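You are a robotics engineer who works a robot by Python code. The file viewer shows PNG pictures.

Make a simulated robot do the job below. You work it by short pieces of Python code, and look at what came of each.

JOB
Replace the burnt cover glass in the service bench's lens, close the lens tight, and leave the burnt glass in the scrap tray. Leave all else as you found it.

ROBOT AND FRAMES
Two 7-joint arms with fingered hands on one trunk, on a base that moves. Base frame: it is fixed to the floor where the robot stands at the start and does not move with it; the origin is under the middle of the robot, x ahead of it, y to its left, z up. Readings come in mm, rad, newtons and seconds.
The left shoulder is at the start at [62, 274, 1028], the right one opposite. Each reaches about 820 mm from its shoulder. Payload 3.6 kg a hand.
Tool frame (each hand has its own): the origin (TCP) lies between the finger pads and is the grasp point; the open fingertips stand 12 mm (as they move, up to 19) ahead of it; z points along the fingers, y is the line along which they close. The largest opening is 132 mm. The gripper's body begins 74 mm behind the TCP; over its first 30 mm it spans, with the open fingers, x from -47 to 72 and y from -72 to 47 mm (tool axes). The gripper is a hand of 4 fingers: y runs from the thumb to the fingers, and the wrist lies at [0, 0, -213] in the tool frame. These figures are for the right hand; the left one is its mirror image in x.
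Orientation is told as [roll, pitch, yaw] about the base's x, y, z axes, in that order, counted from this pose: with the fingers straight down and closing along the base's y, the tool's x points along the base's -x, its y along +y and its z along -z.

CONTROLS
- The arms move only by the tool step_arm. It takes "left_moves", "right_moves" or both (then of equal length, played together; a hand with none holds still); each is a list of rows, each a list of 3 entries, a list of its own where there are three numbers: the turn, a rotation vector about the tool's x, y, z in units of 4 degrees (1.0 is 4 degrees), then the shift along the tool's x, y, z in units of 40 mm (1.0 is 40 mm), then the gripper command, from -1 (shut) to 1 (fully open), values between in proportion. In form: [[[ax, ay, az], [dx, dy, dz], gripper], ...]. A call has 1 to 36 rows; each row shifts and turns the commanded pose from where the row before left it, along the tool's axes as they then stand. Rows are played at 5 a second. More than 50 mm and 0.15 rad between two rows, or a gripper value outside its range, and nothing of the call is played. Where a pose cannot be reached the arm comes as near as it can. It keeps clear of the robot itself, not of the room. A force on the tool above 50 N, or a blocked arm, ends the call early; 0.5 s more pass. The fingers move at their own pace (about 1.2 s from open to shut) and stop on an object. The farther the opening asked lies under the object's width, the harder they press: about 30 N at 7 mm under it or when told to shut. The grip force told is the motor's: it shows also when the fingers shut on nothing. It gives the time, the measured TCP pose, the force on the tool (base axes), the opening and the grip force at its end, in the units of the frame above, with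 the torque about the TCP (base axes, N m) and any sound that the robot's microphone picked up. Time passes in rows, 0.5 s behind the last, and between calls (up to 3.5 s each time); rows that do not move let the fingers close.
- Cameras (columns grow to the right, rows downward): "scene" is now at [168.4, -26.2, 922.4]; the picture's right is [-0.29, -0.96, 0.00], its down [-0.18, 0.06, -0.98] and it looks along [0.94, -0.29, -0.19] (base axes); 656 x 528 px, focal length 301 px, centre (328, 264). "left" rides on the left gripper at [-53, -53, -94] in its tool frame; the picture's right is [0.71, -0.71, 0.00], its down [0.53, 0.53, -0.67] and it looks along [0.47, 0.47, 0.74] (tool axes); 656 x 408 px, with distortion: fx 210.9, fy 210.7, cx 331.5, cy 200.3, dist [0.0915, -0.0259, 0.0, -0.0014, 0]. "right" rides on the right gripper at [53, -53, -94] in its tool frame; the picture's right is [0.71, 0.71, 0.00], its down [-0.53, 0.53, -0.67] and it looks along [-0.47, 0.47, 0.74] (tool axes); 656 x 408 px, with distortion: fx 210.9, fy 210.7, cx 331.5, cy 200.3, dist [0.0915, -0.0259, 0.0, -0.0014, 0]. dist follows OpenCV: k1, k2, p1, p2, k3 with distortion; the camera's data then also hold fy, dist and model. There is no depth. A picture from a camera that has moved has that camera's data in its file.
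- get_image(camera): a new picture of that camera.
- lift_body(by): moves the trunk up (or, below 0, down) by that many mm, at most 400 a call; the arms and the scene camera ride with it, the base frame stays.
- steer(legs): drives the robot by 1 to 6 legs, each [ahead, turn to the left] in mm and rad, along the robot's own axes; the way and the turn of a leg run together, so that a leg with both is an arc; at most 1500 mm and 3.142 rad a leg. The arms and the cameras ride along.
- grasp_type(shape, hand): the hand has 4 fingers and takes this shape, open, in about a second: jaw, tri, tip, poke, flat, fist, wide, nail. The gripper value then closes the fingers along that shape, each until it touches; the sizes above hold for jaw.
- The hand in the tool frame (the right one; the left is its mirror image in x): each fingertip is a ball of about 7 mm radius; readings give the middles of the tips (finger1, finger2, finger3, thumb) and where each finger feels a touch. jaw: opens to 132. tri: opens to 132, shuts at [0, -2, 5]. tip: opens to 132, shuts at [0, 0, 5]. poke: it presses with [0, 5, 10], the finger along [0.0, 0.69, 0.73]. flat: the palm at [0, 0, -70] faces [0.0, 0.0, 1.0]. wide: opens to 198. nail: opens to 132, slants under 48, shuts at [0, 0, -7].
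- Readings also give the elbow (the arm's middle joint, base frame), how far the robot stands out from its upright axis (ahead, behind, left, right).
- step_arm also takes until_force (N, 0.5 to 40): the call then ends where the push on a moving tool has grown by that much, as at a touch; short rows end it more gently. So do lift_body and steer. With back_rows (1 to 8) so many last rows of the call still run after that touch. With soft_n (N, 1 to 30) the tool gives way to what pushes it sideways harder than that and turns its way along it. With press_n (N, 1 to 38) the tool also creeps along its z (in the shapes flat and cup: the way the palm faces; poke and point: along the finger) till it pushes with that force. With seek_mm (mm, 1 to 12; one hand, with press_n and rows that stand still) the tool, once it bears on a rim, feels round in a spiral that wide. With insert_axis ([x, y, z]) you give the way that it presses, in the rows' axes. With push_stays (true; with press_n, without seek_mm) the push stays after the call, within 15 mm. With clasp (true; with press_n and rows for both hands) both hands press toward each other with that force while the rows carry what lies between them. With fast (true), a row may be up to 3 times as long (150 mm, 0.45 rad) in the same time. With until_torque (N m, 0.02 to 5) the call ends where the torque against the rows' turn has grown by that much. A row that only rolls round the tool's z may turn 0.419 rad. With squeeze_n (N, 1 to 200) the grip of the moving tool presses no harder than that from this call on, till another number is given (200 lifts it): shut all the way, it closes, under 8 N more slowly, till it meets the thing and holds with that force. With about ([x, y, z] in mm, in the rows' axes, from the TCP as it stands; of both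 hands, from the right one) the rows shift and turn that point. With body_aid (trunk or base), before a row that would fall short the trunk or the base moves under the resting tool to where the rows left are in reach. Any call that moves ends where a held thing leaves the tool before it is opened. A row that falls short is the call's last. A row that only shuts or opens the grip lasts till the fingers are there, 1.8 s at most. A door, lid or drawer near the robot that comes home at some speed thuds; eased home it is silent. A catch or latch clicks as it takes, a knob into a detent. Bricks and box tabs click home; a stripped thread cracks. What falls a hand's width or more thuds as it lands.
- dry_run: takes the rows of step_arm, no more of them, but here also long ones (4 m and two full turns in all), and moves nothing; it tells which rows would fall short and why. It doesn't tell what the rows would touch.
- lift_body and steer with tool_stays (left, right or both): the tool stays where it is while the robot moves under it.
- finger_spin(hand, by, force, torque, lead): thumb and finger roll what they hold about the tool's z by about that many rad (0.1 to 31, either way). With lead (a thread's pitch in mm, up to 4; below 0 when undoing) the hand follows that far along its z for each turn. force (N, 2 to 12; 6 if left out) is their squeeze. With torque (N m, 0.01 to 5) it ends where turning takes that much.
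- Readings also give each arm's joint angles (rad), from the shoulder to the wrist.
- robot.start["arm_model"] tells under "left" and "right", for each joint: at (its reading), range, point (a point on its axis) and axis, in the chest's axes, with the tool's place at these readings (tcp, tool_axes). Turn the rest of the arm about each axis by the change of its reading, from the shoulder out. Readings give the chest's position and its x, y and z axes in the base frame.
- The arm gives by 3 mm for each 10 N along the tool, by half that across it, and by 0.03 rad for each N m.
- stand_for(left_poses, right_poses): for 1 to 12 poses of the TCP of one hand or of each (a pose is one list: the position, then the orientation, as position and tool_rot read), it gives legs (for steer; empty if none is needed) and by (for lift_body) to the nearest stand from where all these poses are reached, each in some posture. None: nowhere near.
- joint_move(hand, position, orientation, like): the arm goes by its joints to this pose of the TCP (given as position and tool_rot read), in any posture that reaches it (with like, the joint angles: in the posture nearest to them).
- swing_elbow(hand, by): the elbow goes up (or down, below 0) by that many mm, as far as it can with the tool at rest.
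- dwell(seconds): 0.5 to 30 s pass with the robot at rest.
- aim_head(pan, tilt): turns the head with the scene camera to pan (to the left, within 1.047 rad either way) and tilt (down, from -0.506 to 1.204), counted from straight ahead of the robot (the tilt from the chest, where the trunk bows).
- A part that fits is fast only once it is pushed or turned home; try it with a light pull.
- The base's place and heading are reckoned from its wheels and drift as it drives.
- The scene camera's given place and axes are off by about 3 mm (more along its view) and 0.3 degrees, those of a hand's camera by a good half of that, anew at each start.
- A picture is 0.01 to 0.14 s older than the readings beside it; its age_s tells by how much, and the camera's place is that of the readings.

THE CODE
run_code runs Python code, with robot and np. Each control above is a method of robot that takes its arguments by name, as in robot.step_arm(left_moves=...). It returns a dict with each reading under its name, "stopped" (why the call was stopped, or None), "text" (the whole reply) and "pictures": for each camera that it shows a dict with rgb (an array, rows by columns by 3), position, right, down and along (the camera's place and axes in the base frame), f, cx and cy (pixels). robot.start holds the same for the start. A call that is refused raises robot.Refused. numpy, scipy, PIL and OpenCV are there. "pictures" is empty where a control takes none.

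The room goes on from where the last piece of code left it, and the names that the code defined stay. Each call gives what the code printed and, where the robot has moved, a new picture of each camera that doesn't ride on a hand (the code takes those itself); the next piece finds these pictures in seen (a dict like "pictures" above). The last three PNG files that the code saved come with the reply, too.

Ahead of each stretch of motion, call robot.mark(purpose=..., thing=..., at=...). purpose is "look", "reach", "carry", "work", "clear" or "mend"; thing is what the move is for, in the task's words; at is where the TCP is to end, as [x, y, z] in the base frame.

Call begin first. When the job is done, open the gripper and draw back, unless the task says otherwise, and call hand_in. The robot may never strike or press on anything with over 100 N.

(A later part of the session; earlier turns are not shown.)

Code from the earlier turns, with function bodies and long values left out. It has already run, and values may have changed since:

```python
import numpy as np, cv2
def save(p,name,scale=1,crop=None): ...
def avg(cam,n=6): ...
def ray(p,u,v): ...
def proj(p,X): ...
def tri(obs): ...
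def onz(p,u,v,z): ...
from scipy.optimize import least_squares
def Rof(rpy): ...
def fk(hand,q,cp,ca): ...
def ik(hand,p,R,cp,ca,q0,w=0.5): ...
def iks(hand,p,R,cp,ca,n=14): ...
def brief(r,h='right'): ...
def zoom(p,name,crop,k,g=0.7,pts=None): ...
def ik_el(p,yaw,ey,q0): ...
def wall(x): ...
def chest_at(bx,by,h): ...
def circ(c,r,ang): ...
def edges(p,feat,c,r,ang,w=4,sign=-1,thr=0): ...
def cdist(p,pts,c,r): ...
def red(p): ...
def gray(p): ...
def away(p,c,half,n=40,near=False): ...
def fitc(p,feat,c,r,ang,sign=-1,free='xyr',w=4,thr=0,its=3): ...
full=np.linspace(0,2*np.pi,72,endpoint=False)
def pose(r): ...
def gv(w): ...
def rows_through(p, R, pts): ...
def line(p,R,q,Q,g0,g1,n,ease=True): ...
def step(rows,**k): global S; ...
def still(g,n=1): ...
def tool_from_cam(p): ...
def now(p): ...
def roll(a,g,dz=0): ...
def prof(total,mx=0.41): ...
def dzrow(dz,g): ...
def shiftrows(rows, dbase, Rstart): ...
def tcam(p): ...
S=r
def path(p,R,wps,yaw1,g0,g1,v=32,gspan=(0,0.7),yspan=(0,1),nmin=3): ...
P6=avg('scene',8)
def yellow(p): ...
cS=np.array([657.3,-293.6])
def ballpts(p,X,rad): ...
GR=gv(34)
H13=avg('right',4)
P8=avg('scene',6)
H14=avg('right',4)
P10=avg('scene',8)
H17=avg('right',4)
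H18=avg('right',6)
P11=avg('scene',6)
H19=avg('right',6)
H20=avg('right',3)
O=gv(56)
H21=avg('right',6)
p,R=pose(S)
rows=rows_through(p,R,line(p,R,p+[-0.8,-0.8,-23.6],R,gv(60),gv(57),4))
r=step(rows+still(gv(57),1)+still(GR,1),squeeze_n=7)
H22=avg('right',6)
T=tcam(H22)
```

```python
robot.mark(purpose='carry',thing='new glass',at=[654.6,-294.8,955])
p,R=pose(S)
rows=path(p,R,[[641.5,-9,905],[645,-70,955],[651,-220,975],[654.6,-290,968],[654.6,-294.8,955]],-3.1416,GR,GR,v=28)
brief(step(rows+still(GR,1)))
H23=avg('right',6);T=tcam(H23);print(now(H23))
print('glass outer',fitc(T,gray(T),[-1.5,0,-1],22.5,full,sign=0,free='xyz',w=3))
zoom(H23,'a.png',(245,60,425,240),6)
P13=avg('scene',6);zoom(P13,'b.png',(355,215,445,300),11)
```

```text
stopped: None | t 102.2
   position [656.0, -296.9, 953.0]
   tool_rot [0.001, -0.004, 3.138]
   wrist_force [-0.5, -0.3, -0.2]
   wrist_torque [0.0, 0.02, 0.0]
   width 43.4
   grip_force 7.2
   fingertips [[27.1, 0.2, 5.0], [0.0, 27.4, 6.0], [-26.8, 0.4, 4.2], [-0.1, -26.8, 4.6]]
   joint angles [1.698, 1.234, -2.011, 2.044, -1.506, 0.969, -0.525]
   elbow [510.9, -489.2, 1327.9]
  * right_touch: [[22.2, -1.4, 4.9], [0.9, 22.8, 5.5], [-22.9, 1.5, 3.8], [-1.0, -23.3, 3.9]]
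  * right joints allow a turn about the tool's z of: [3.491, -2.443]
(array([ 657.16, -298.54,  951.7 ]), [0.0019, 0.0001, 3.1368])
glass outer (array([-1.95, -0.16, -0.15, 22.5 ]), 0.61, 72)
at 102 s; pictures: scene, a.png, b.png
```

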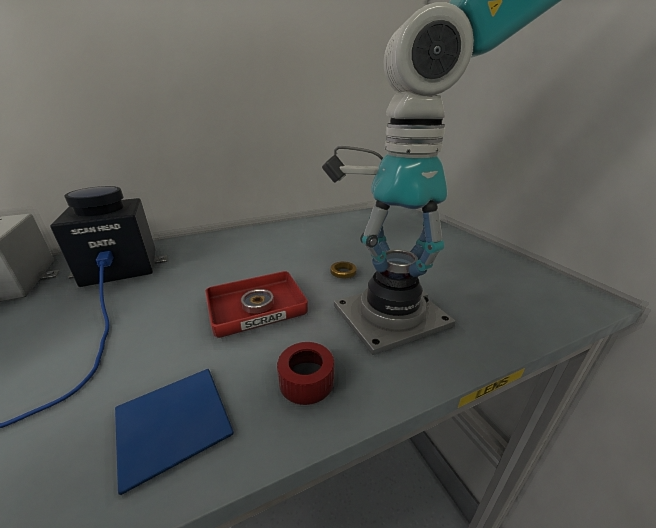

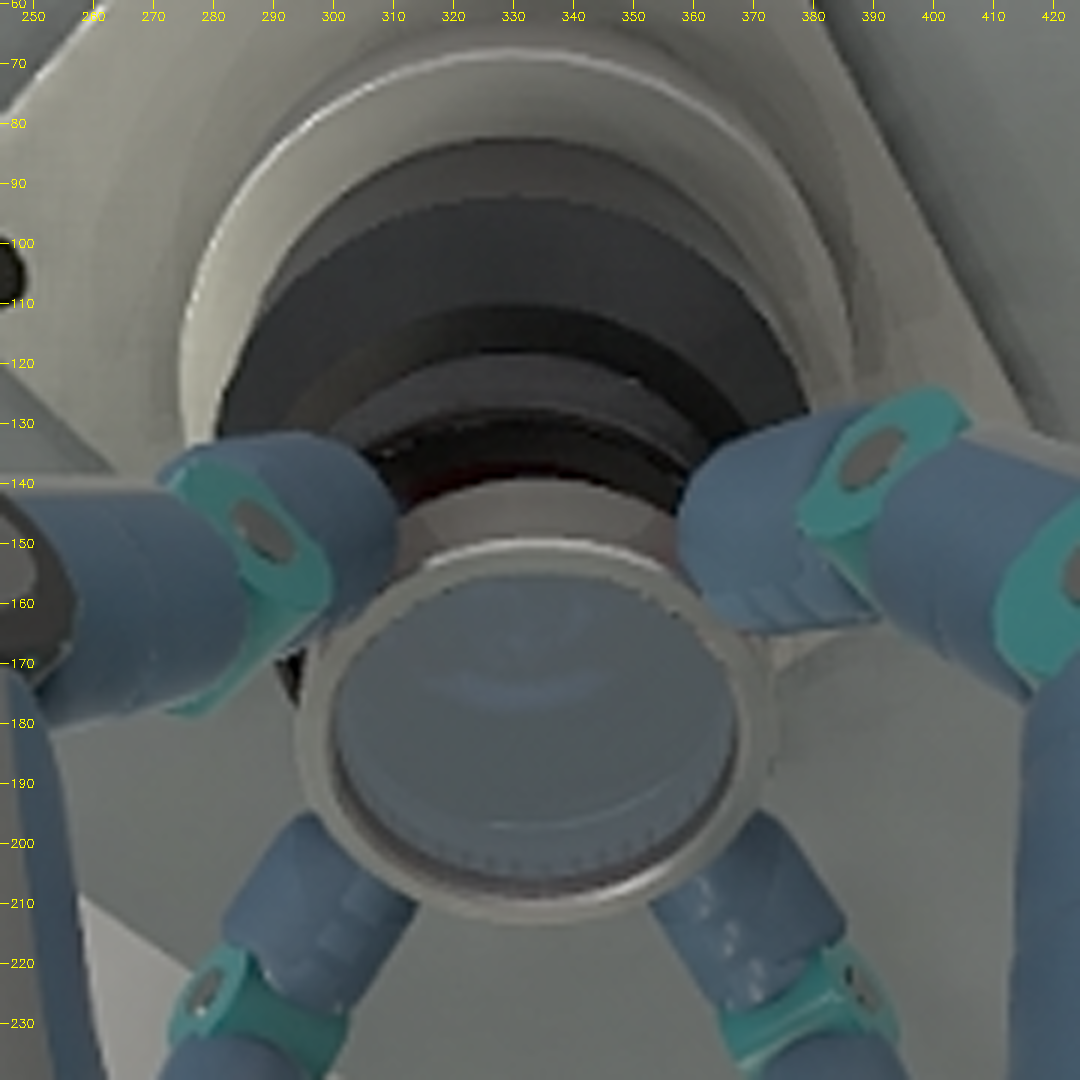

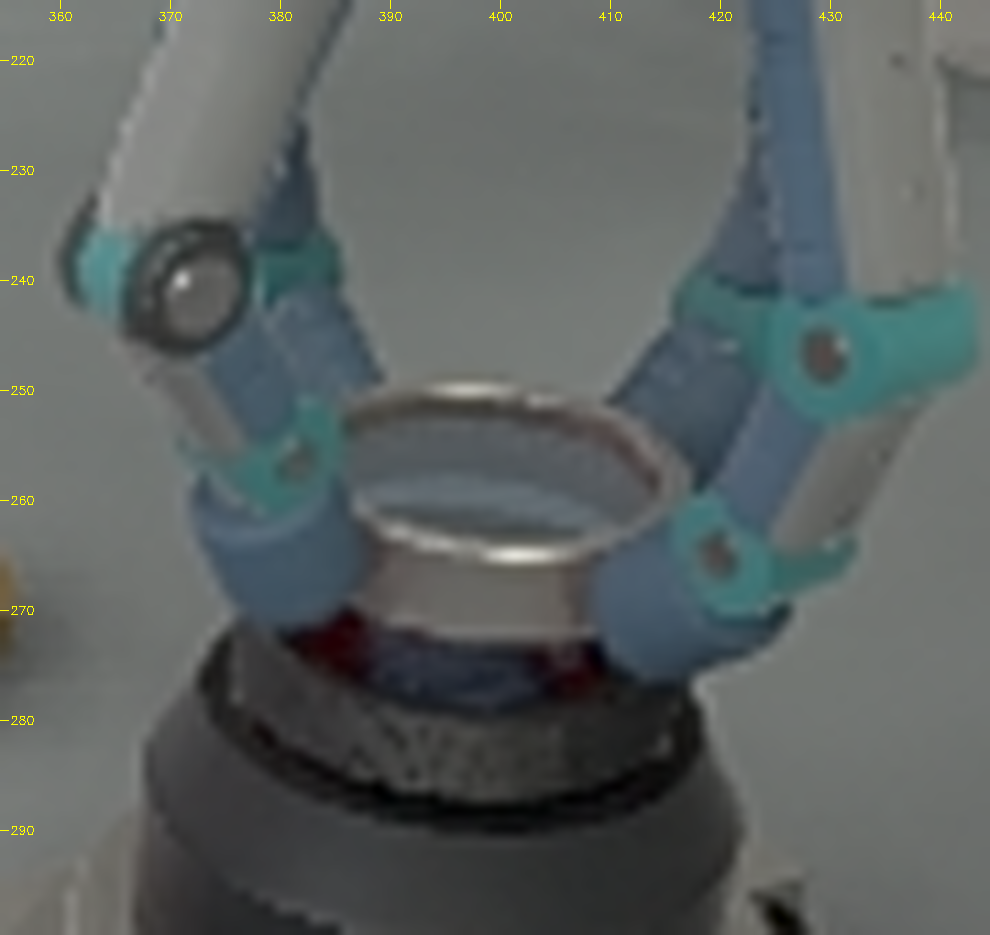

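```python
def lg(p): return np.log(gray(p)+8)*40
# circles: (r, z relative to seated glass top, sign outward, half arc)
CIR=[[35.,-56.,1,1.15],[27.5,-24.,1,0.9],[25.,-20.,-1,0.6]]
def lens_edges(T,c,CIR,w):
    return [edges(T,lg(T),[c[0],c[1],c[2]+z],r_,away(T,c,h,near=True),w=w,sign=sg,thr=0.8) for r_,z,sg,h in CIR]
T=tcam(H18)
pts=np.vstack([proj(T,circ([-2.1,-0.3,z],r_,away(T,[0,0],h,n=20,near=True))) for r_,z,sg,h in CIR])
zoom(H18,'a.png',(245,60,425,240),6,pts=pts)
for r_,z,sg,h in CIR:
    print(fitc(T,lg(T),[-2.1,-0.3,z],r_,away(T,[0,0],h,near=True),sign=sg,free='zr',w=4))
```

```text
(array([ -2.1 ,  -0.3 , -55.02,  35.21]), 0.4, 40)
(array([ -2.1 ,  -0.3 , -24.89,  28.31]), 0.46, 40)
(array([ -2.1 ,  -0.3 , -20.5 ,  25.48]), 0.2, 40)
at 102 s; pictures: a.png
```

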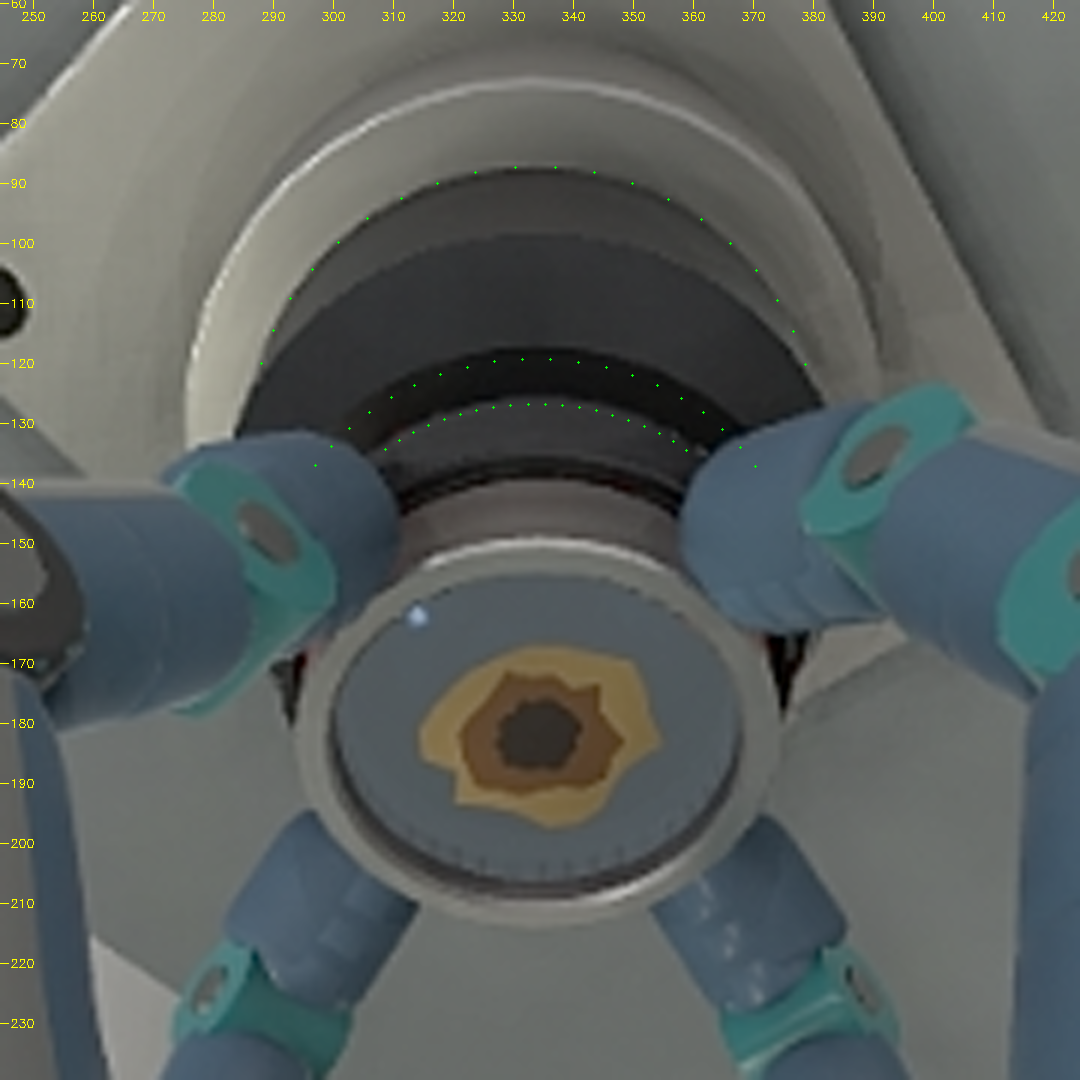

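```python
CIR=[[35.21,-55.02,1,1.15],[28.31,-24.89,1,0.85],[25.48,-20.5,-1,0.55]]
def lensfit(H,c0,fixz=None,CIR=CIR):
    T=tcam(H);c=np.array(c0,float)
    for it in range(4):
        E=lens_edges(T,c,CIR,5 if it==0 else 2)
        def F(x):
            return np.concatenate([cdist(T,e,[x[0],x[1],(x[2] if fixz is None else fixz)+z],r_) for e,(r_,z,_,_) in zip(E,CIR) if len(e)])
        f=least_squares(F,c,loss='soft_l1',f_scale=.3);c=f.x
        if fixz is not None: c[2]=fixz
    return c,round(float(np.std(f.fun)),2),[len(e) for e in E]
for n,H,z in (('H18',H18,0),('H17',H17,-23.5),('H19',H19,-26),('H13',H13,-9.5),('H14',H14,-33),('H23',H23,-8)):
    print(n,lensfit(H,[-2,-0.3,z] if n!='H23' else [-1,-3,z]),now(H))
print(lensfit(H23,[-1,-3,-8],fixz=-7.5),lensfit(H23,[-1,-3,-8],fixz=-9))
# scene: held glass against the lens
for n,P,z in (('P11',P11,944),('P13',P13,952.5)):
    print(n,fitc(P,gray(P),[*cS,888],35.5,away(P,cS,1.3,near=True),sign=1,free='xy'),fitc(P,gray(P),[*cS,z],19.6,away(P,cS,1.2),sign=1,free='xy'))
```

```text
H18 (array([-2.25, -0.22,  0.11]), 0.36, [40, 40, 40]) (array([ 654.9 , -294.42,  943.61]), [0.0024, 0.0023, 3.1393])
H17 (array([ -1.96,  -0.8 , -21.56]), 0.43, [40, 39, 40]) (array([ 655.38, -297.3 ,  965.81]), [0.003, 0.0028, 3.138])
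H19 (array([ -1.89,  -0.65, -24.93]), 0.42, [40, 39, 40]) (array([ 654.77, -296.5 ,  968.83]), [0.003, 0.0006, 3.1398])
H13 (array([-2.82, -0.74, -8.39]), 0.38, [40, 40, 40]) (array([ 654.95, -295.83,  952.64]), [-0.0014, -0.0022, -3.1369])
H14 (array([ -3.08,  -0.6 , -31.69]), 0.46, [40, 39, 40]) (array([ 654.21, -296.35,  975.58]), [-0.0015, -0.003, -3.1364])
H23 (array([-1.58, -2.38, -7.4 ]), 0.37, [40, 38, 40]) (array([ 657.16, -298.54,  951.7 ]), [0.0019, 0.0001, 3.1368])
(array([-1.56, -2.36, -7.5 ]), 0.37, [40, 38, 40]) (array([-1.21, -2.05, -9.  ]), 0.4, [40, 40, 40])
P11 (array([ 657.48, -293.79,  888.  ,   35.5 ]), 0.14, 40) (array([ 658.55, -294.54,  944.  ,   19.6 ]), 0.26, 40)
P13 (array([ 657.38, -293.71,  888.  ,   35.5 ]), 0.14, 40) (array([ 657.65, -295.37,  952.5 ,   19.6 ]), 0.25, 40)
at 102 s; pictures: none, as the robot has not moved
```

```python
def brow(d,g):
    p,R=pose(S);return [[0,0,0],[float(x) for x in R.T@np.array(d,float)/40],float(g)]
robot.mark(purpose='carry',thing='new glass',at=[654.8,-294.8,945.5])
r=step([brow([-0.2,1.4,-1.5],GR),brow([-0.1,0.8,-1.5],GR)]);brief(r)
H24=avg('right',6);T=tcam(H24);print(now(H24))
print('glass outer',fitc(T,gray(T),[-1.5,0,-1],22.5,full,sign=0,free='xyz',w=3))
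print(lensfit(H24,[-2,-0.3,-4.5]))
P14=avg('scene',6);zoom(P14,'b.png',(355,215,445,300),11);P=P14
print(fitc(P,gray(P),[*cS,888],35.5,away(P,cS,1.3,near=True),sign=1,free='xy'),fitc(P,gray(P),[*cS,949.5],19.6,away(P,cS,1.2),sign=1,free='xy'))
```

```text
stopped: None | t 102.9
   position [655.0, -292.7, 951.3]
   tool_rot [0.001, -0.004, 3.138]
   wrist_force [0.0, -0.2, -0.3]
   wrist_torque [0.02, 0.0, -0.01]
   width 43.4
   grip_force 7.3
   fingertips [[27.1, 0.2, 5.0], [0.0, 27.4, 6.0], [-26.8, 0.4, 4.2], [-0.1, -26.8, 4.6]]
   joint angles [1.695, 1.22, -2.009, 2.042, -1.511, 0.965, -0.511]
   elbow [512.5, -482.1, 1328.0]
  * right_touch: [[23.7, -0.8, 5.5], [0.8, 22.8, 5.3], [-23.1, 1.3, 4.6], [-0.5, -23.0, 5.2]]
  * right joints allow a turn about the tool's z of: [3.491, -2.443]
(array([ 656.85, -295.  ,  949.29]), [0.0021, -0.0015, 3.1376])
glass outer (array([-1.89, -0.18, -0.21, 22.5 ]), 0.59, 72)
(array([-1.63,  0.91, -4.91]), 0.35, [40, 38, 40])
(array([ 657.25, -293.69,  888.  ,   35.5 ]), 0.14, 40) (array([ 658.18, -292.73,  949.5 ,   19.6 ]), 0.22, 40)
at 103 s; pictures: scene, b.png
```

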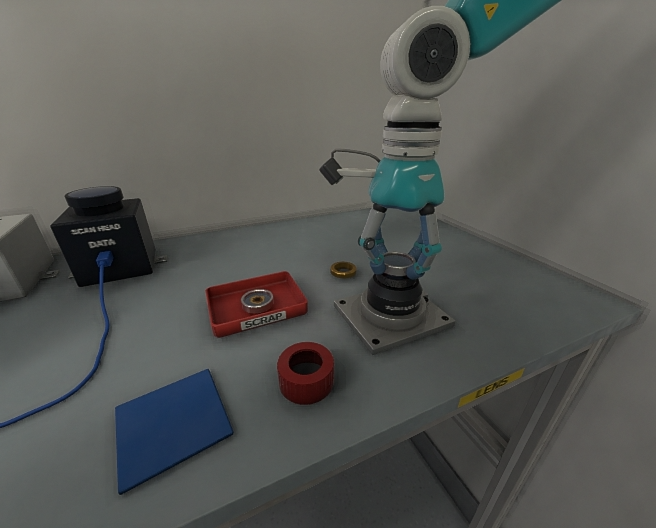

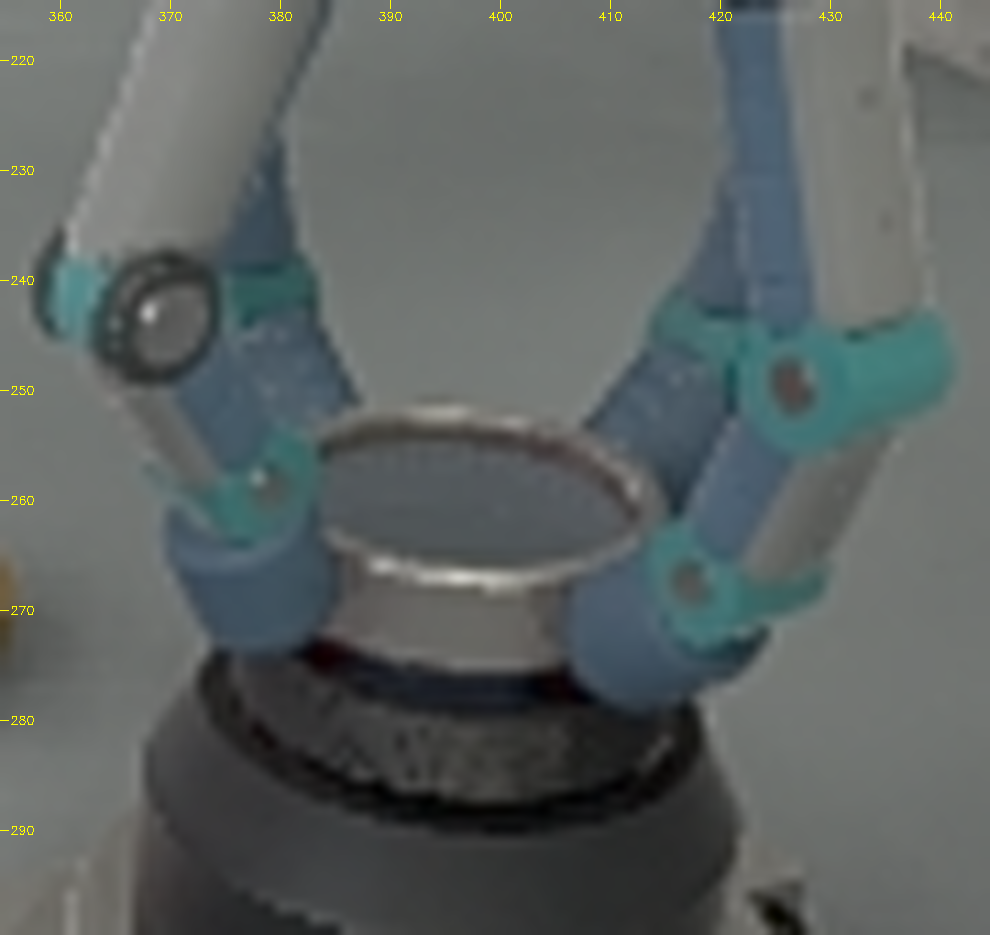

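```python
r=step([brow([-0.15,-0.65,-1.5],GR)]);brief(r)
H25=avg('right',6);T=tcam(H25);print(now(H25))
print('glass outer',fitc(T,gray(T),[-1.5,0,-1],22.5,full,sign=0,free='xyz',w=3))
print(lensfit(H25,[-2,-0.3,-3]))
P14=avg('scene',6);zoom(P14,'b.png',(355,215,445,300),11);P=P14
print(fitc(P,gray(P),[*cS,888],35.5,away(P,cS,1.3,near=True),sign=1,free='xy'),fitc(P,gray(P),[*cS,948],19.6,away(P,cS,1.2),sign=1,free='xy'))
```

```text
stopped: None | t 103.3
   position [654.0, -294.4, 949.2]
   tool_rot [0.001, -0.004, 3.138]
   wrist_force [0.4, 0.1, 0.7]
   wrist_torque [-0.01, -0.04, -0.04]
   width 43.4
   grip_force 7.2
   fingertips [[27.1, 0.2, 5.0], [0.0, 27.4, 6.0], [-26.8, 0.4, 4.2], [-0.1, -26.8, 4.6]]
   joint angles [1.691, 1.22, -2.009, 2.042, -1.515, 0.963, -0.51]
   elbow [512.5, -482.1, 1328.0]
  * right_touch: [[23.0, -1.8, 5.0], [0.9, 23.3, 4.8], [-22.6, 0.6, 4.5], [-0.7, -22.6, 5.1]]
  * right joints allow a turn about the tool's z of: [3.491, -2.443]
(array([ 654.96, -294.47,  946.77]), [0.0018, -0.0015, 3.1358])
glass outer (array([-1.92, -0.15, -0.18, 22.5 ]), 0.59, 72)
(array([-2.1 ,  0.74, -3.84]), 0.33, [40, 36, 40])
(array([ 657.33, -293.7 ,  888.  ,   35.5 ]), 0.15, 40) (array([ 658.23, -293.01,  948.  ,   19.6 ]), 0.23, 40)
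at 103 s; pictures: scene, b.png
```

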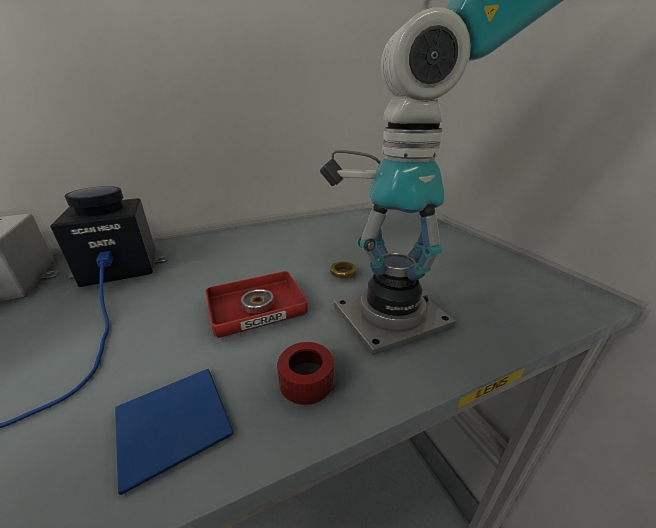

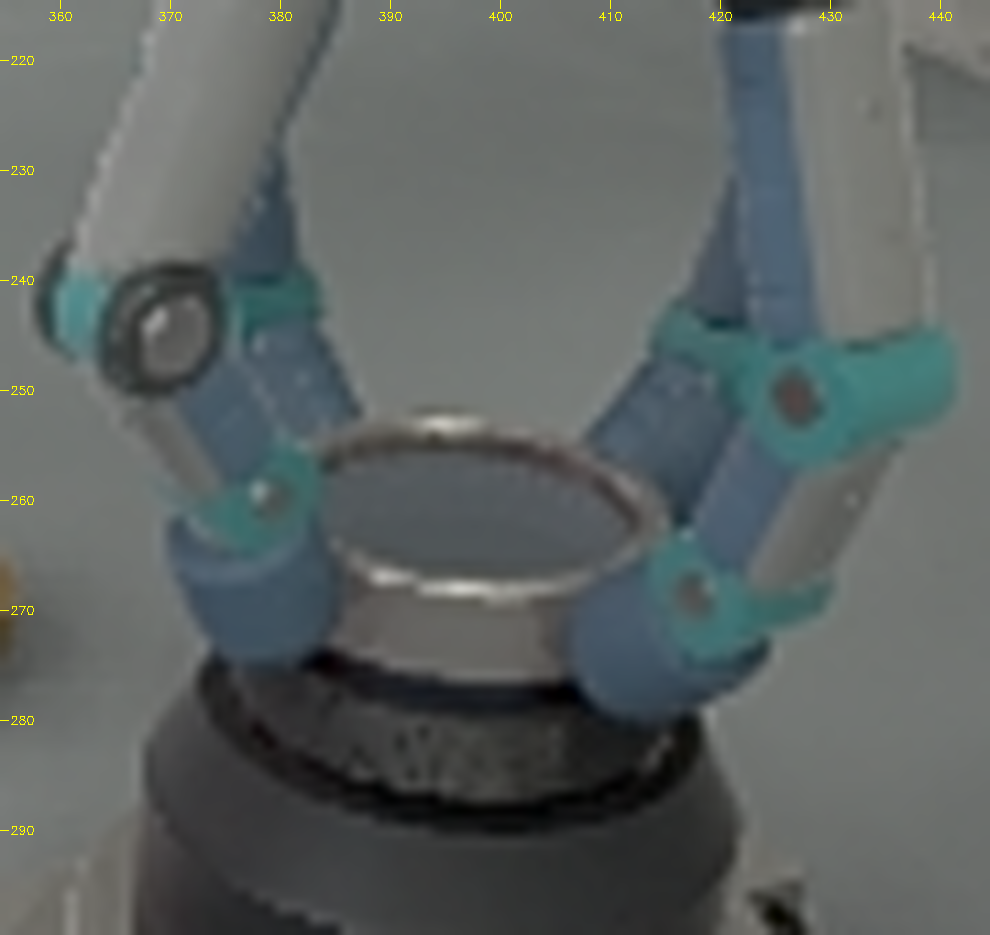

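```python
def check(z):
    H=avg('right',6);T=tcam(H)
    g=fitc(T,gray(T),[-1.5,0,-1],22.5,full,sign=0,free='xyz',w=3)[0];l=lensfit(H,[-2,-0.3,z])[0]
    print('glass',g,'lens',l,'lens-glass',l-g[:3]);return H,l-g[:3]
r=step([brow([0.05,-0.6,-0.7],GR)]);print(r['right_position'],r['right_wrist_force'])
H26,d=check(-3)
if np.hypot(d[0],d[1])<0.6:
    r=step([dzrow(-1,GR) for _ in range(7)],until_force=3);brief(r)
    H27,d=check(0)
    zoom(H27,'a.png',(245,60,425,240),6)
P14=avg('scene',6);zoom(P14,'b.png',(355,215,445,300),11)
```

```text
[654.1, -295.5, 948.2] [0.4, 0.4, 0.1]
glass [-1.93 -0.16 -0.18 22.5 ] lens [-2.3  -1.11 -3.03] lens-glass [-0.37 -0.94 -2.85]
at 104 s; pictures: scene, b.png
```

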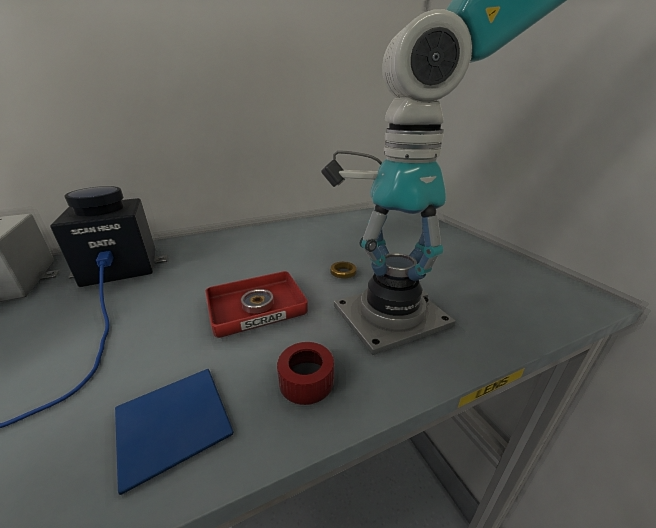

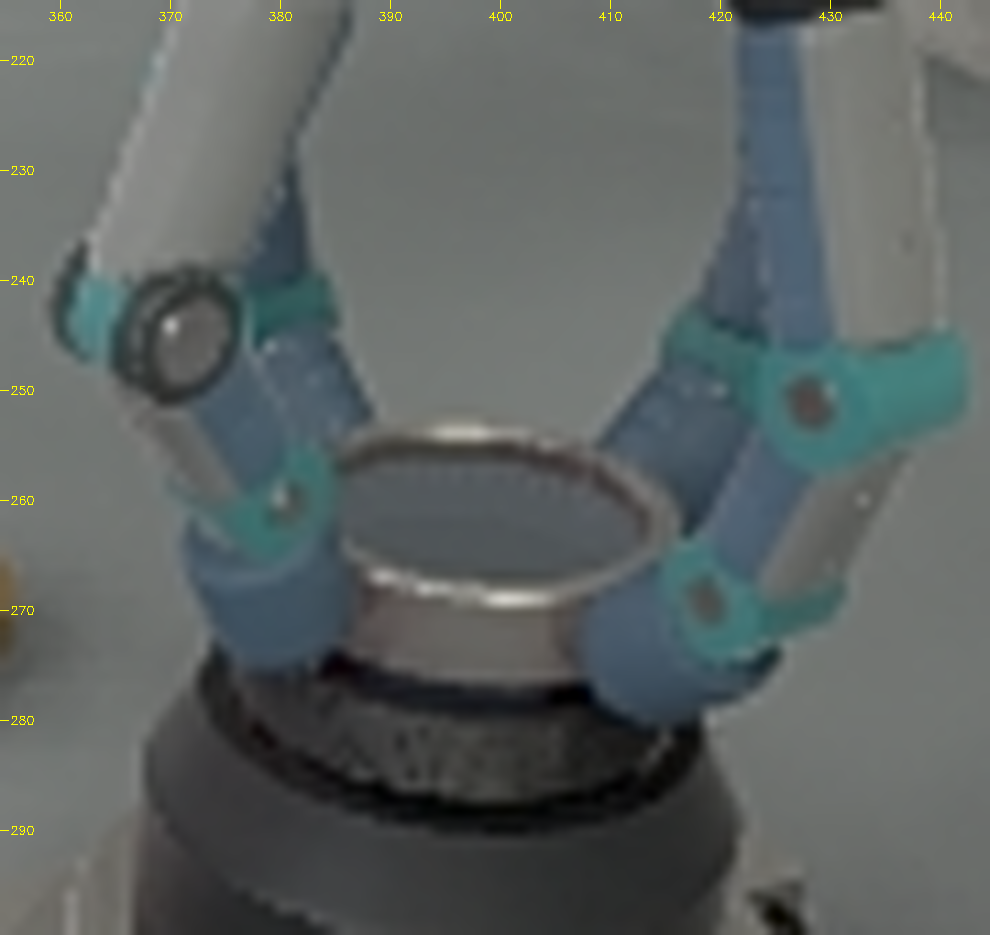

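```python
r=step([brow([0.2,0.35,-1],GR)]+[dzrow(-1,GR) for _ in range(6)],until_force=3);brief(r)
H27,d=check(0)
zoom(H27,'a.png',(245,60,425,240),6)
P14=avg('scene',6);zoom(P14,'b.png',(355,215,445,300),11)
```

```text
stopped: stopped in row 6 (right hand): the force on the tool changed by as much as was asked; the commanded pose now lies on the row's line, as far along as the tool got | t 105.6
   position [653.9, -294.5, 945.3]
   tool_rot [0.002, -0.001, 3.139]
   wrist_force [0.9, -0.7, 3.4]
   wrist_torque [-0.04, -0.04, 0.0]
   width 43.5
   grip_force 6.8
   fingertips [[27.1, 0.2, 5.0], [0.0, 27.4, 6.0], [-26.8, 0.4, 4.2], [-0.1, -26.8, 4.6]]
   joint angles [1.682, 1.216, -2.011, 2.042, -1.529, 0.956, -0.501]
   elbow [512.1, -485.6, 1327.6]
  * right_touch: [[22.4, -0.2, 6.1], [0.0, 23.3, 5.4], [-23.4, 1.4, 4.5], [-0.9, -23.4, 4.6]]
  * right joints allow a turn about the tool's z of: [3.491, -2.443]
  * stopped in row 6 (right hand): the force on the tool changed by as much as was asked; the commanded pose now lies on the row's line, as far along as the tool got
glass [-2.04 -0.2   0.02 22.5 ] lens [-2.28  0.16 -0.36] lens-glass [-0.24  0.36 -0.38]
at 106 s; pictures: scene, a.png, b.png
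```

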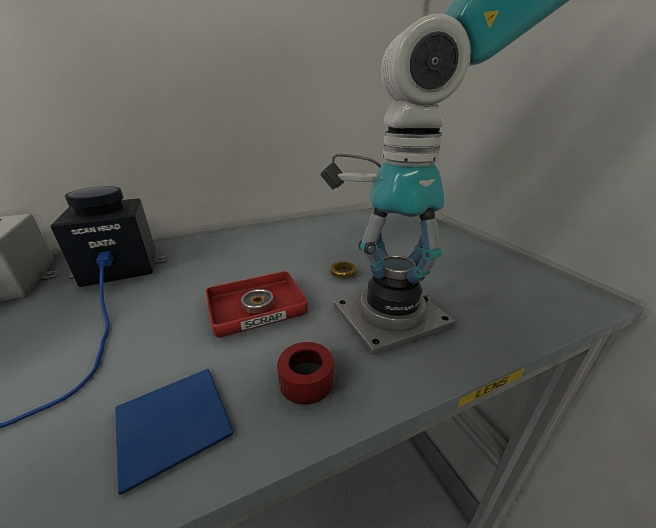

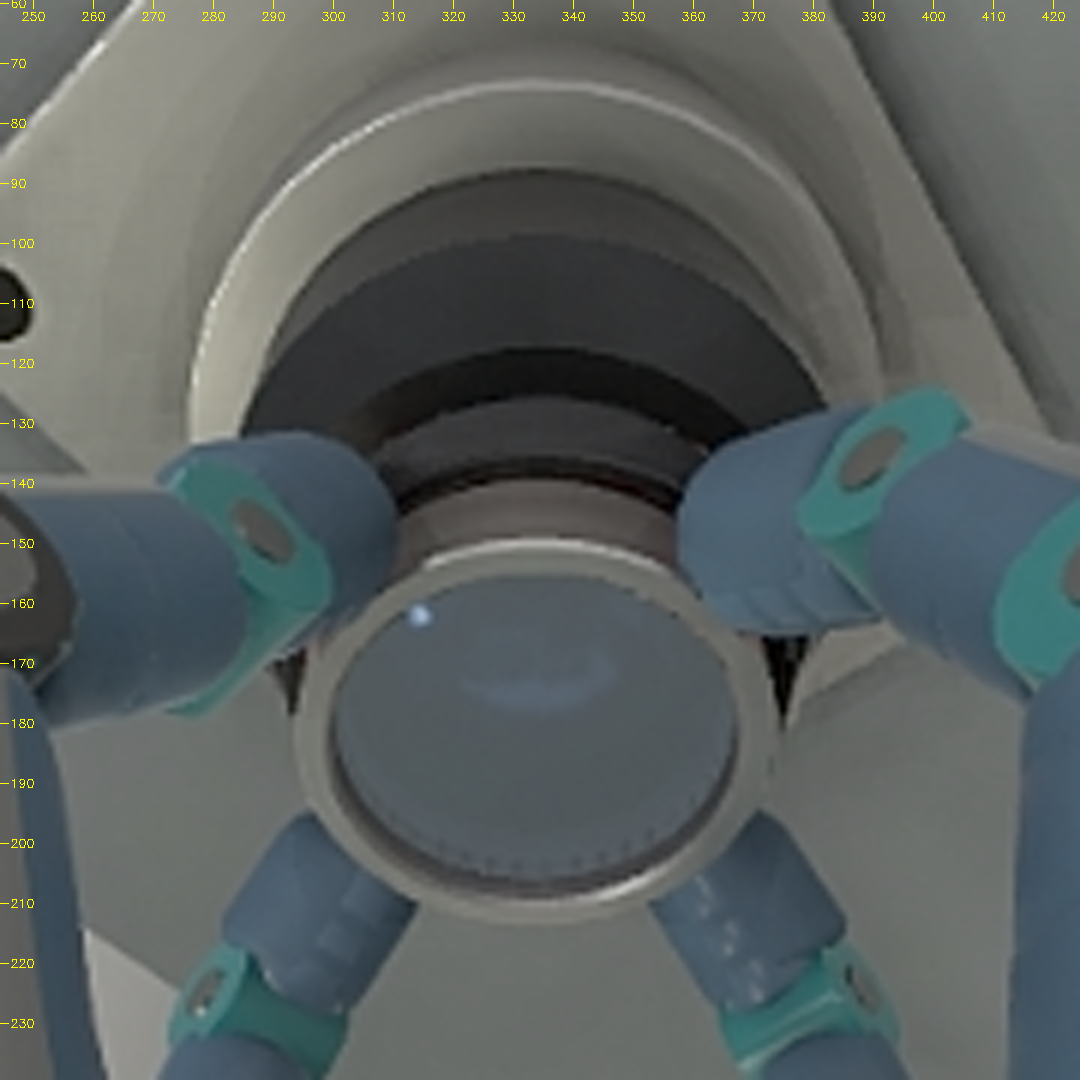

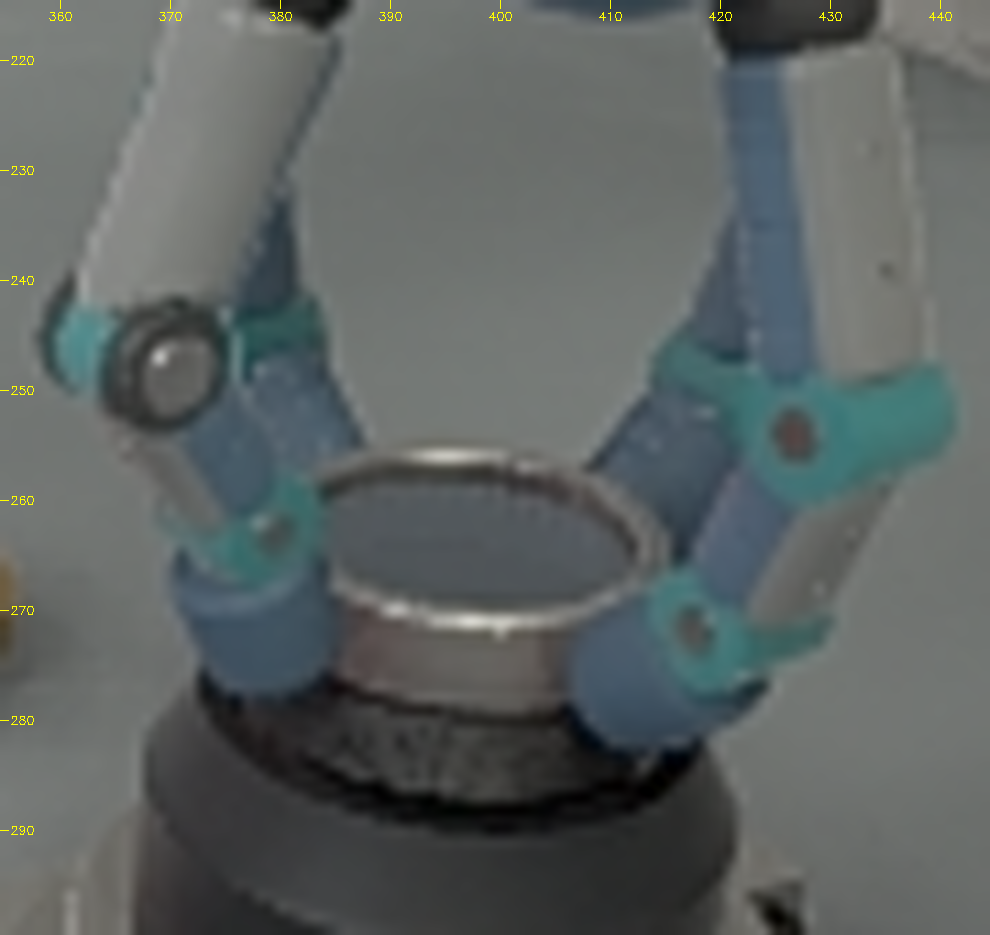

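```python
O=gv(58)
robot.mark(purpose='clear',thing='new glass',at=[654.5,-294.6,970])
r=step(still(O,1))
robot.mark(purpose='reach',thing='brass ring',at=[791,-304,892])
p,R=pose(S)
rows=path(p,R,[[654.6,-294.6,965],[700,-297,982],[768,-302,950],[791,-304,893]],-3.1416,O,O,v=28)
brief(step(rows+still(O,1)))
H28=avg('right',6);T=tcam(H28)
print('ring outer',fitc(T,yellow(T),[-1.5,0,-22],22.5,away(T,[0,0],1.9),free='xyz',w=6))
zoom(H28,'a.png',(245,80,425,240),6)
P15=avg('scene',8);zoom(P15,'b.png',(355,215,445,300),11)
for P in (P10,P15):print(fitc(P,gray(P),[*cS,888],35.5,away(P,cS,1.3,near=True),sign=1,free='xy'),fitc(P,gray(P),[*cS,944],19.6,away(P,cS,1.2),sign=1,free='xy'))
```

```text
stopped: None | t 109.2
   position [790.5, -304.1, 893.2]
   tool_rot [-0.001, 0.004, -3.137]
   wrist_force [-0.5, -0.6, -0.5]
   wrist_torque [0.03, 0.04, -0.02]
   width 59.4
   grip_force 0.1
   fingertips [[35.9, -0.2, 5.0], [0.4, 35.1, 5.1], [-34.3, 0.4, 4.8], [-0.1, -35.4, 5.7]]
   joint angles [1.487, 0.901, -1.894, 1.328, -1.295, 0.993, -0.953]
   elbow [574.5, -425.4, 1256.7]
  * right joints allow a turn about the tool's z of: [4.189, -2.094]
ring outer (array([ -0.84,   0.16, -22.12,  22.5 ]), 0.1, 40)
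(array([ 657.38, -293.67,  888.  ,   35.5 ]), 0.12, 40) (array([ 656.26, -292.8 ,  944.  ,   19.6 ]), 0.31, 40)
(array([ 657.34, -293.75,  888.  ,   35.5 ]), 0.13, 40) (array([ 656.  , -292.22,  944.  ,   19.6 ]), 0.33, 40)
at 109 s; pictures: scene, a.png, b.png
```

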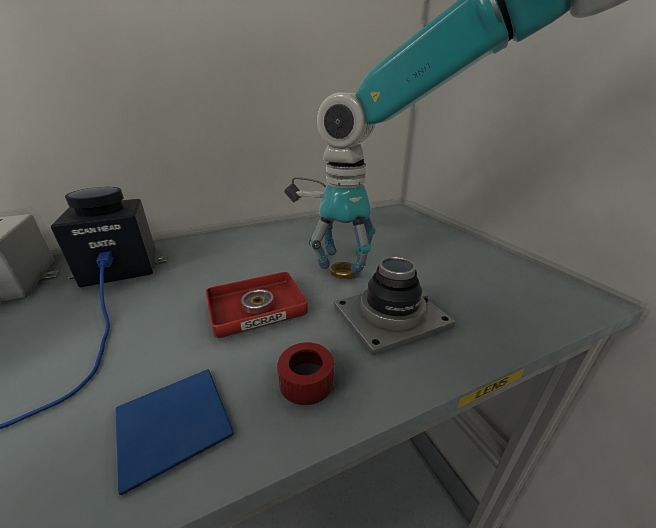

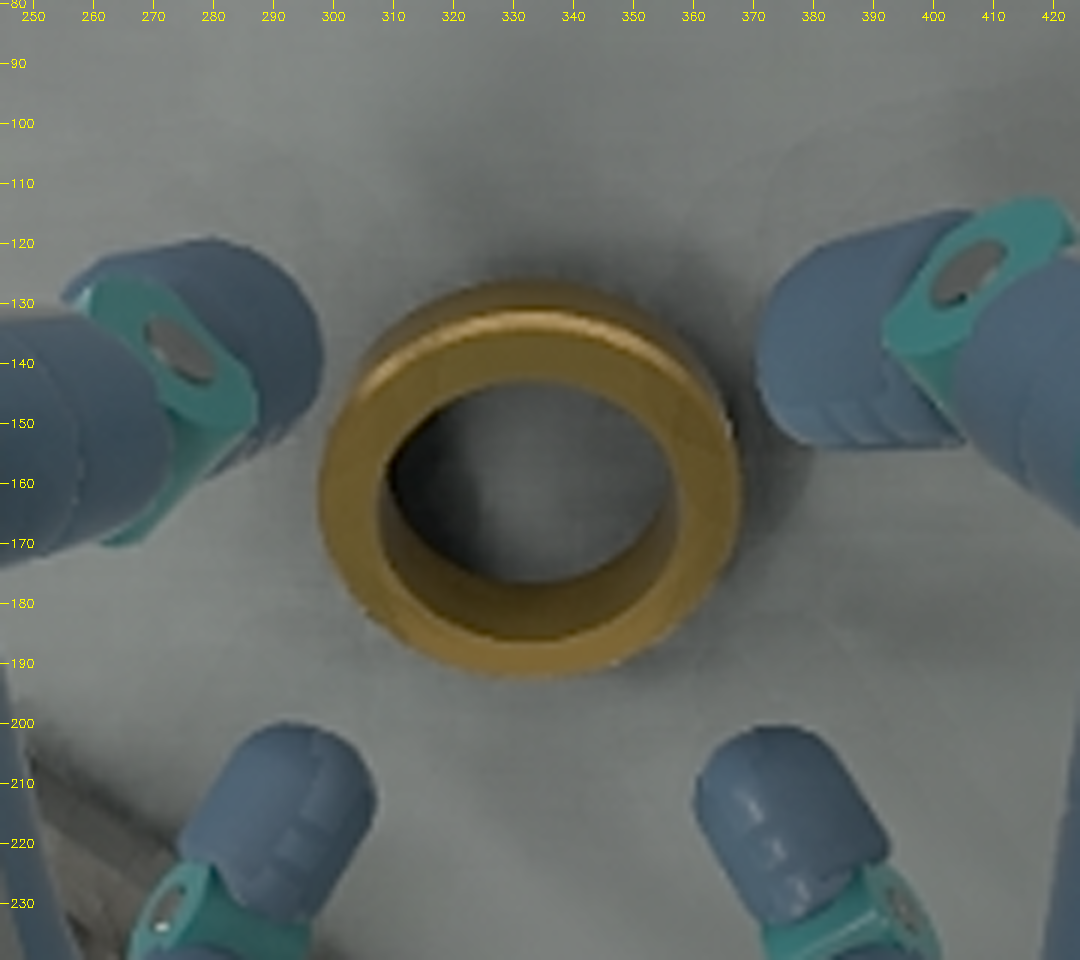

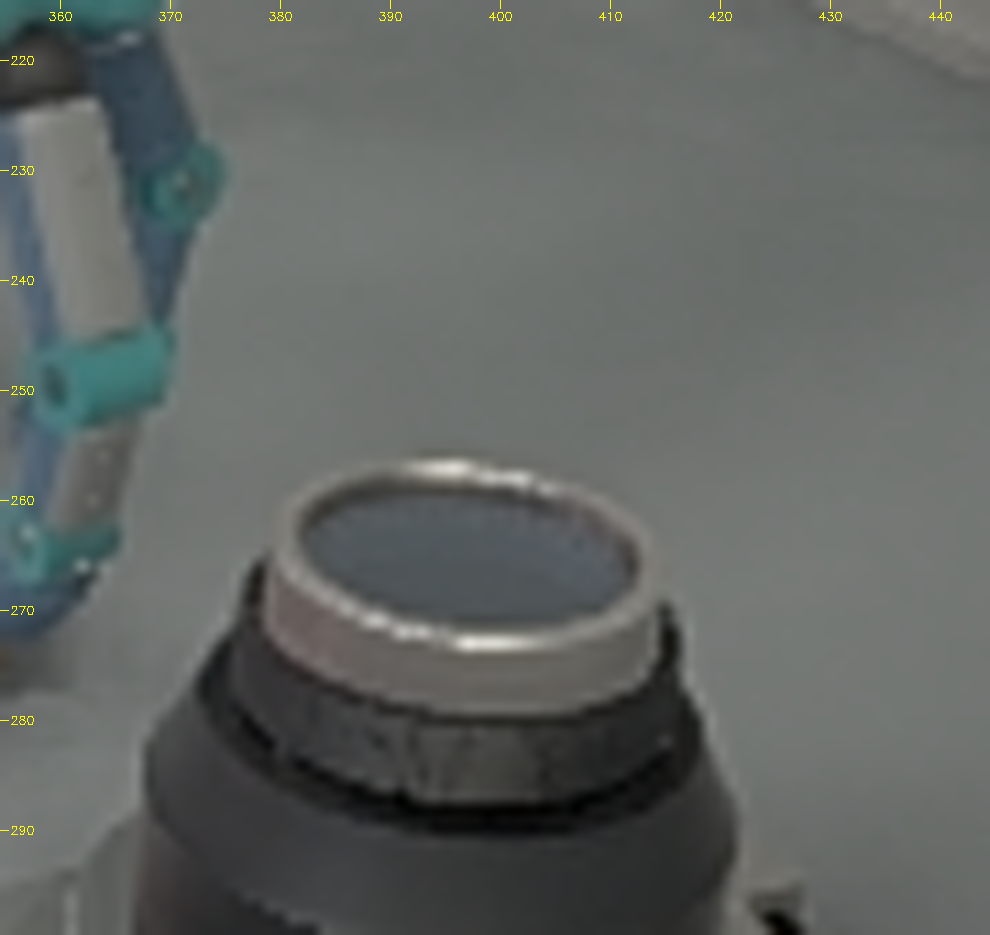

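```python
robot.mark(purpose='reach',thing='brass ring',at=[789.8,-304.1,872.6])
p,R=pose(S)
rows=rows_through(p,R,line(p,R,p+[-0.8,0,-20.6],R,O,O,4))
r=step(rows+still(O,1)+still(GR,1),squeeze_n=7);brief(r)
H29=avg('right',6);T=tcam(H29)
print('ring outer',fitc(T,yellow(T),[-1.5,0,-1],22.5,away(T,[0,0],1.9),free='xyz'))
zoom(H29,'a.png',(245,80,425,240),6)
```

```text
stopped: None | t 111.2
   position [790.9, -303.5, 872.6]
   tool_rot [-0.001, 0.004, -3.137]
   wrist_force [0.1, 0.5, 0.1]
   wrist_torque [0.03, -0.01, 0.0]
   width 43.6
   grip_force 7.1
   fingertips [[26.4, -0.3, 4.0], [-0.2, 27.4, 4.3], [-26.4, -0.2, 5.7], [0.3, -26.4, 4.6]]
   joint angles [1.447, 0.873, -1.895, 1.295, -1.307, 0.965, -0.958]
   elbow [576.7, -422.1, 1242.5]
  * right_mean force: [-0.03, -0.32, 0.14]
  * right_touch: [[22.2, 0.0, 4.2], [-0.1, 22.5, 4.9], [-22.0, -0.1, 4.9], [-0.5, -22.3, 4.5]]
  * right joints allow a turn about the tool's z of: [4.189, -1.92]
ring outer (array([-2.09, -0.1 , -1.21, 22.5 ]), 0.19, 40)
at 111 s; pictures: scene, a.png
```

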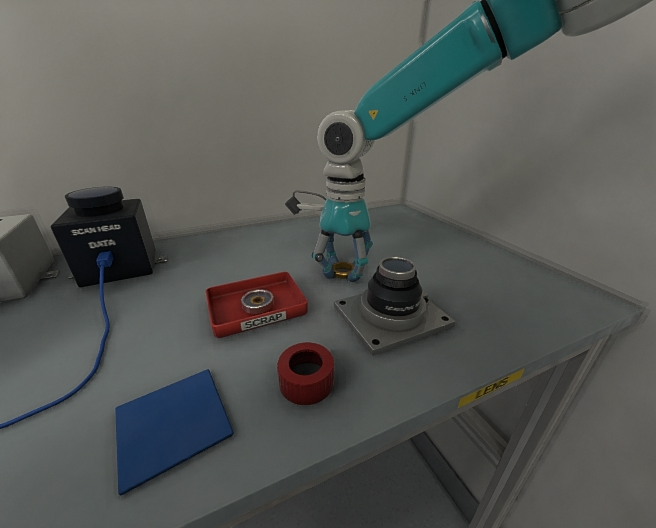

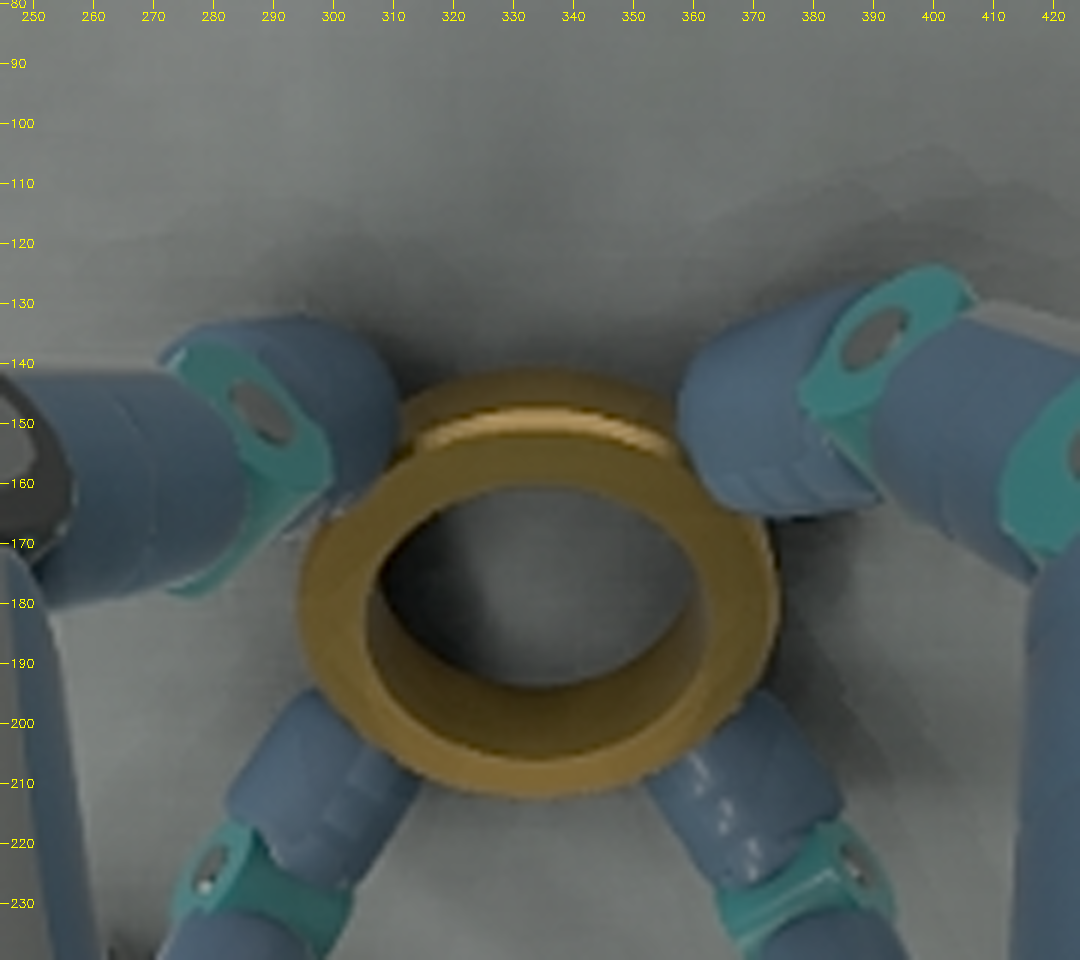

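```python
robot.mark(purpose='carry',thing='brass ring',at=[654.6,-294.7,954])
p,R=pose(S)
rows=path(p,R,[[790,-303.6,895],[765,-302,950],[700,-297,976],[660,-295,970],[654.6,-294.7,960]],-3.1416,GR,GR,v=26)
brief(step(rows+still(GR,1)))
def checkr(z):
    H=avg('right',6);T=tcam(H)
    g=fitc(T,yellow(T),[-2,0,-1],22.5,away(T,[0,0],1.9),free='xyz')[0];l=lensfit(H,[-2,-0.3,z])
    print('ring',g,'lens',l,'lens-ring',l[0]-g[:3]);return H,l[0]-g[:3]
H30,d=checkr(-14)
zoom(H30,'a.png',(245,60,425,240),6)
P16=avg('scene',6);zoom(P16,'b.png',(355,215,445,300),11)
for P,z in ((P6,953),(P8,953),(P16,959)):print(fitc(P,gray(P),[*cS,888],35.5,away(P,cS,1.3,near=True),sign=1,free='xy'),fitc(P,gray(P),[*cS,z],16.1,away(P,cS,1.9),sign=1,free='xy'))
```

```text
stopped: None | t 113.7
   position [652.7, -294.8, 961.6]
   tool_rot [0.001, -0.007, 3.138]
   wrist_force [0.6, -0.2, -0.6]
   wrist_torque [0.01, -0.01, -0.02]
   width 43.5
   grip_force 6.9
   fingertips [[26.8, 0.1, 4.7], [-0.2, 27.4, 4.3], [-27.2, 0.6, 3.9], [0.3, -26.4, 4.6]]
   joint angles [1.705, 1.241, -1.991, 2.051, -1.492, 0.993, -0.525]
   elbow [506.5, -489.0, 1332.0]
  * right_touch: [[22.2, 0.2, 5.3], [-0.2, 21.7, 4.9], [-22.7, 0.2, 5.6], [-0.2, -22.3, 4.1]]
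  * right joints allow a turn about the tool's z of: [3.491, -2.443]
ring [-1.97 -0.01 -1.38 22.5 ] lens (array([ -3.15,  -0.77, -13.63]), 0.43, [40, 38, 40]) lens-ring [ -1.18  -0.76 -12.24]
(array([ 657.16, -293.71,  888.  ,   35.5 ]), 0.14, 40) (array([ 657.41, -293.79,  953.  ,   16.1 ]), 0.15, 40)
(array([ 657.4 , -293.73,  888.  ,   35.5 ]), 0.14, 40) (array([ 657.32, -295.2 ,  953.  ,   16.1 ]), 0.19, 40)
(array([ 657.35, -293.75,  888.  ,   35.5 ]), 0.13, 40) (array([ 659.16, -296.14,  959.  ,   16.1 ]), 0.22, 40)
at 114 s; pictures: scene, a.png, b.png
```

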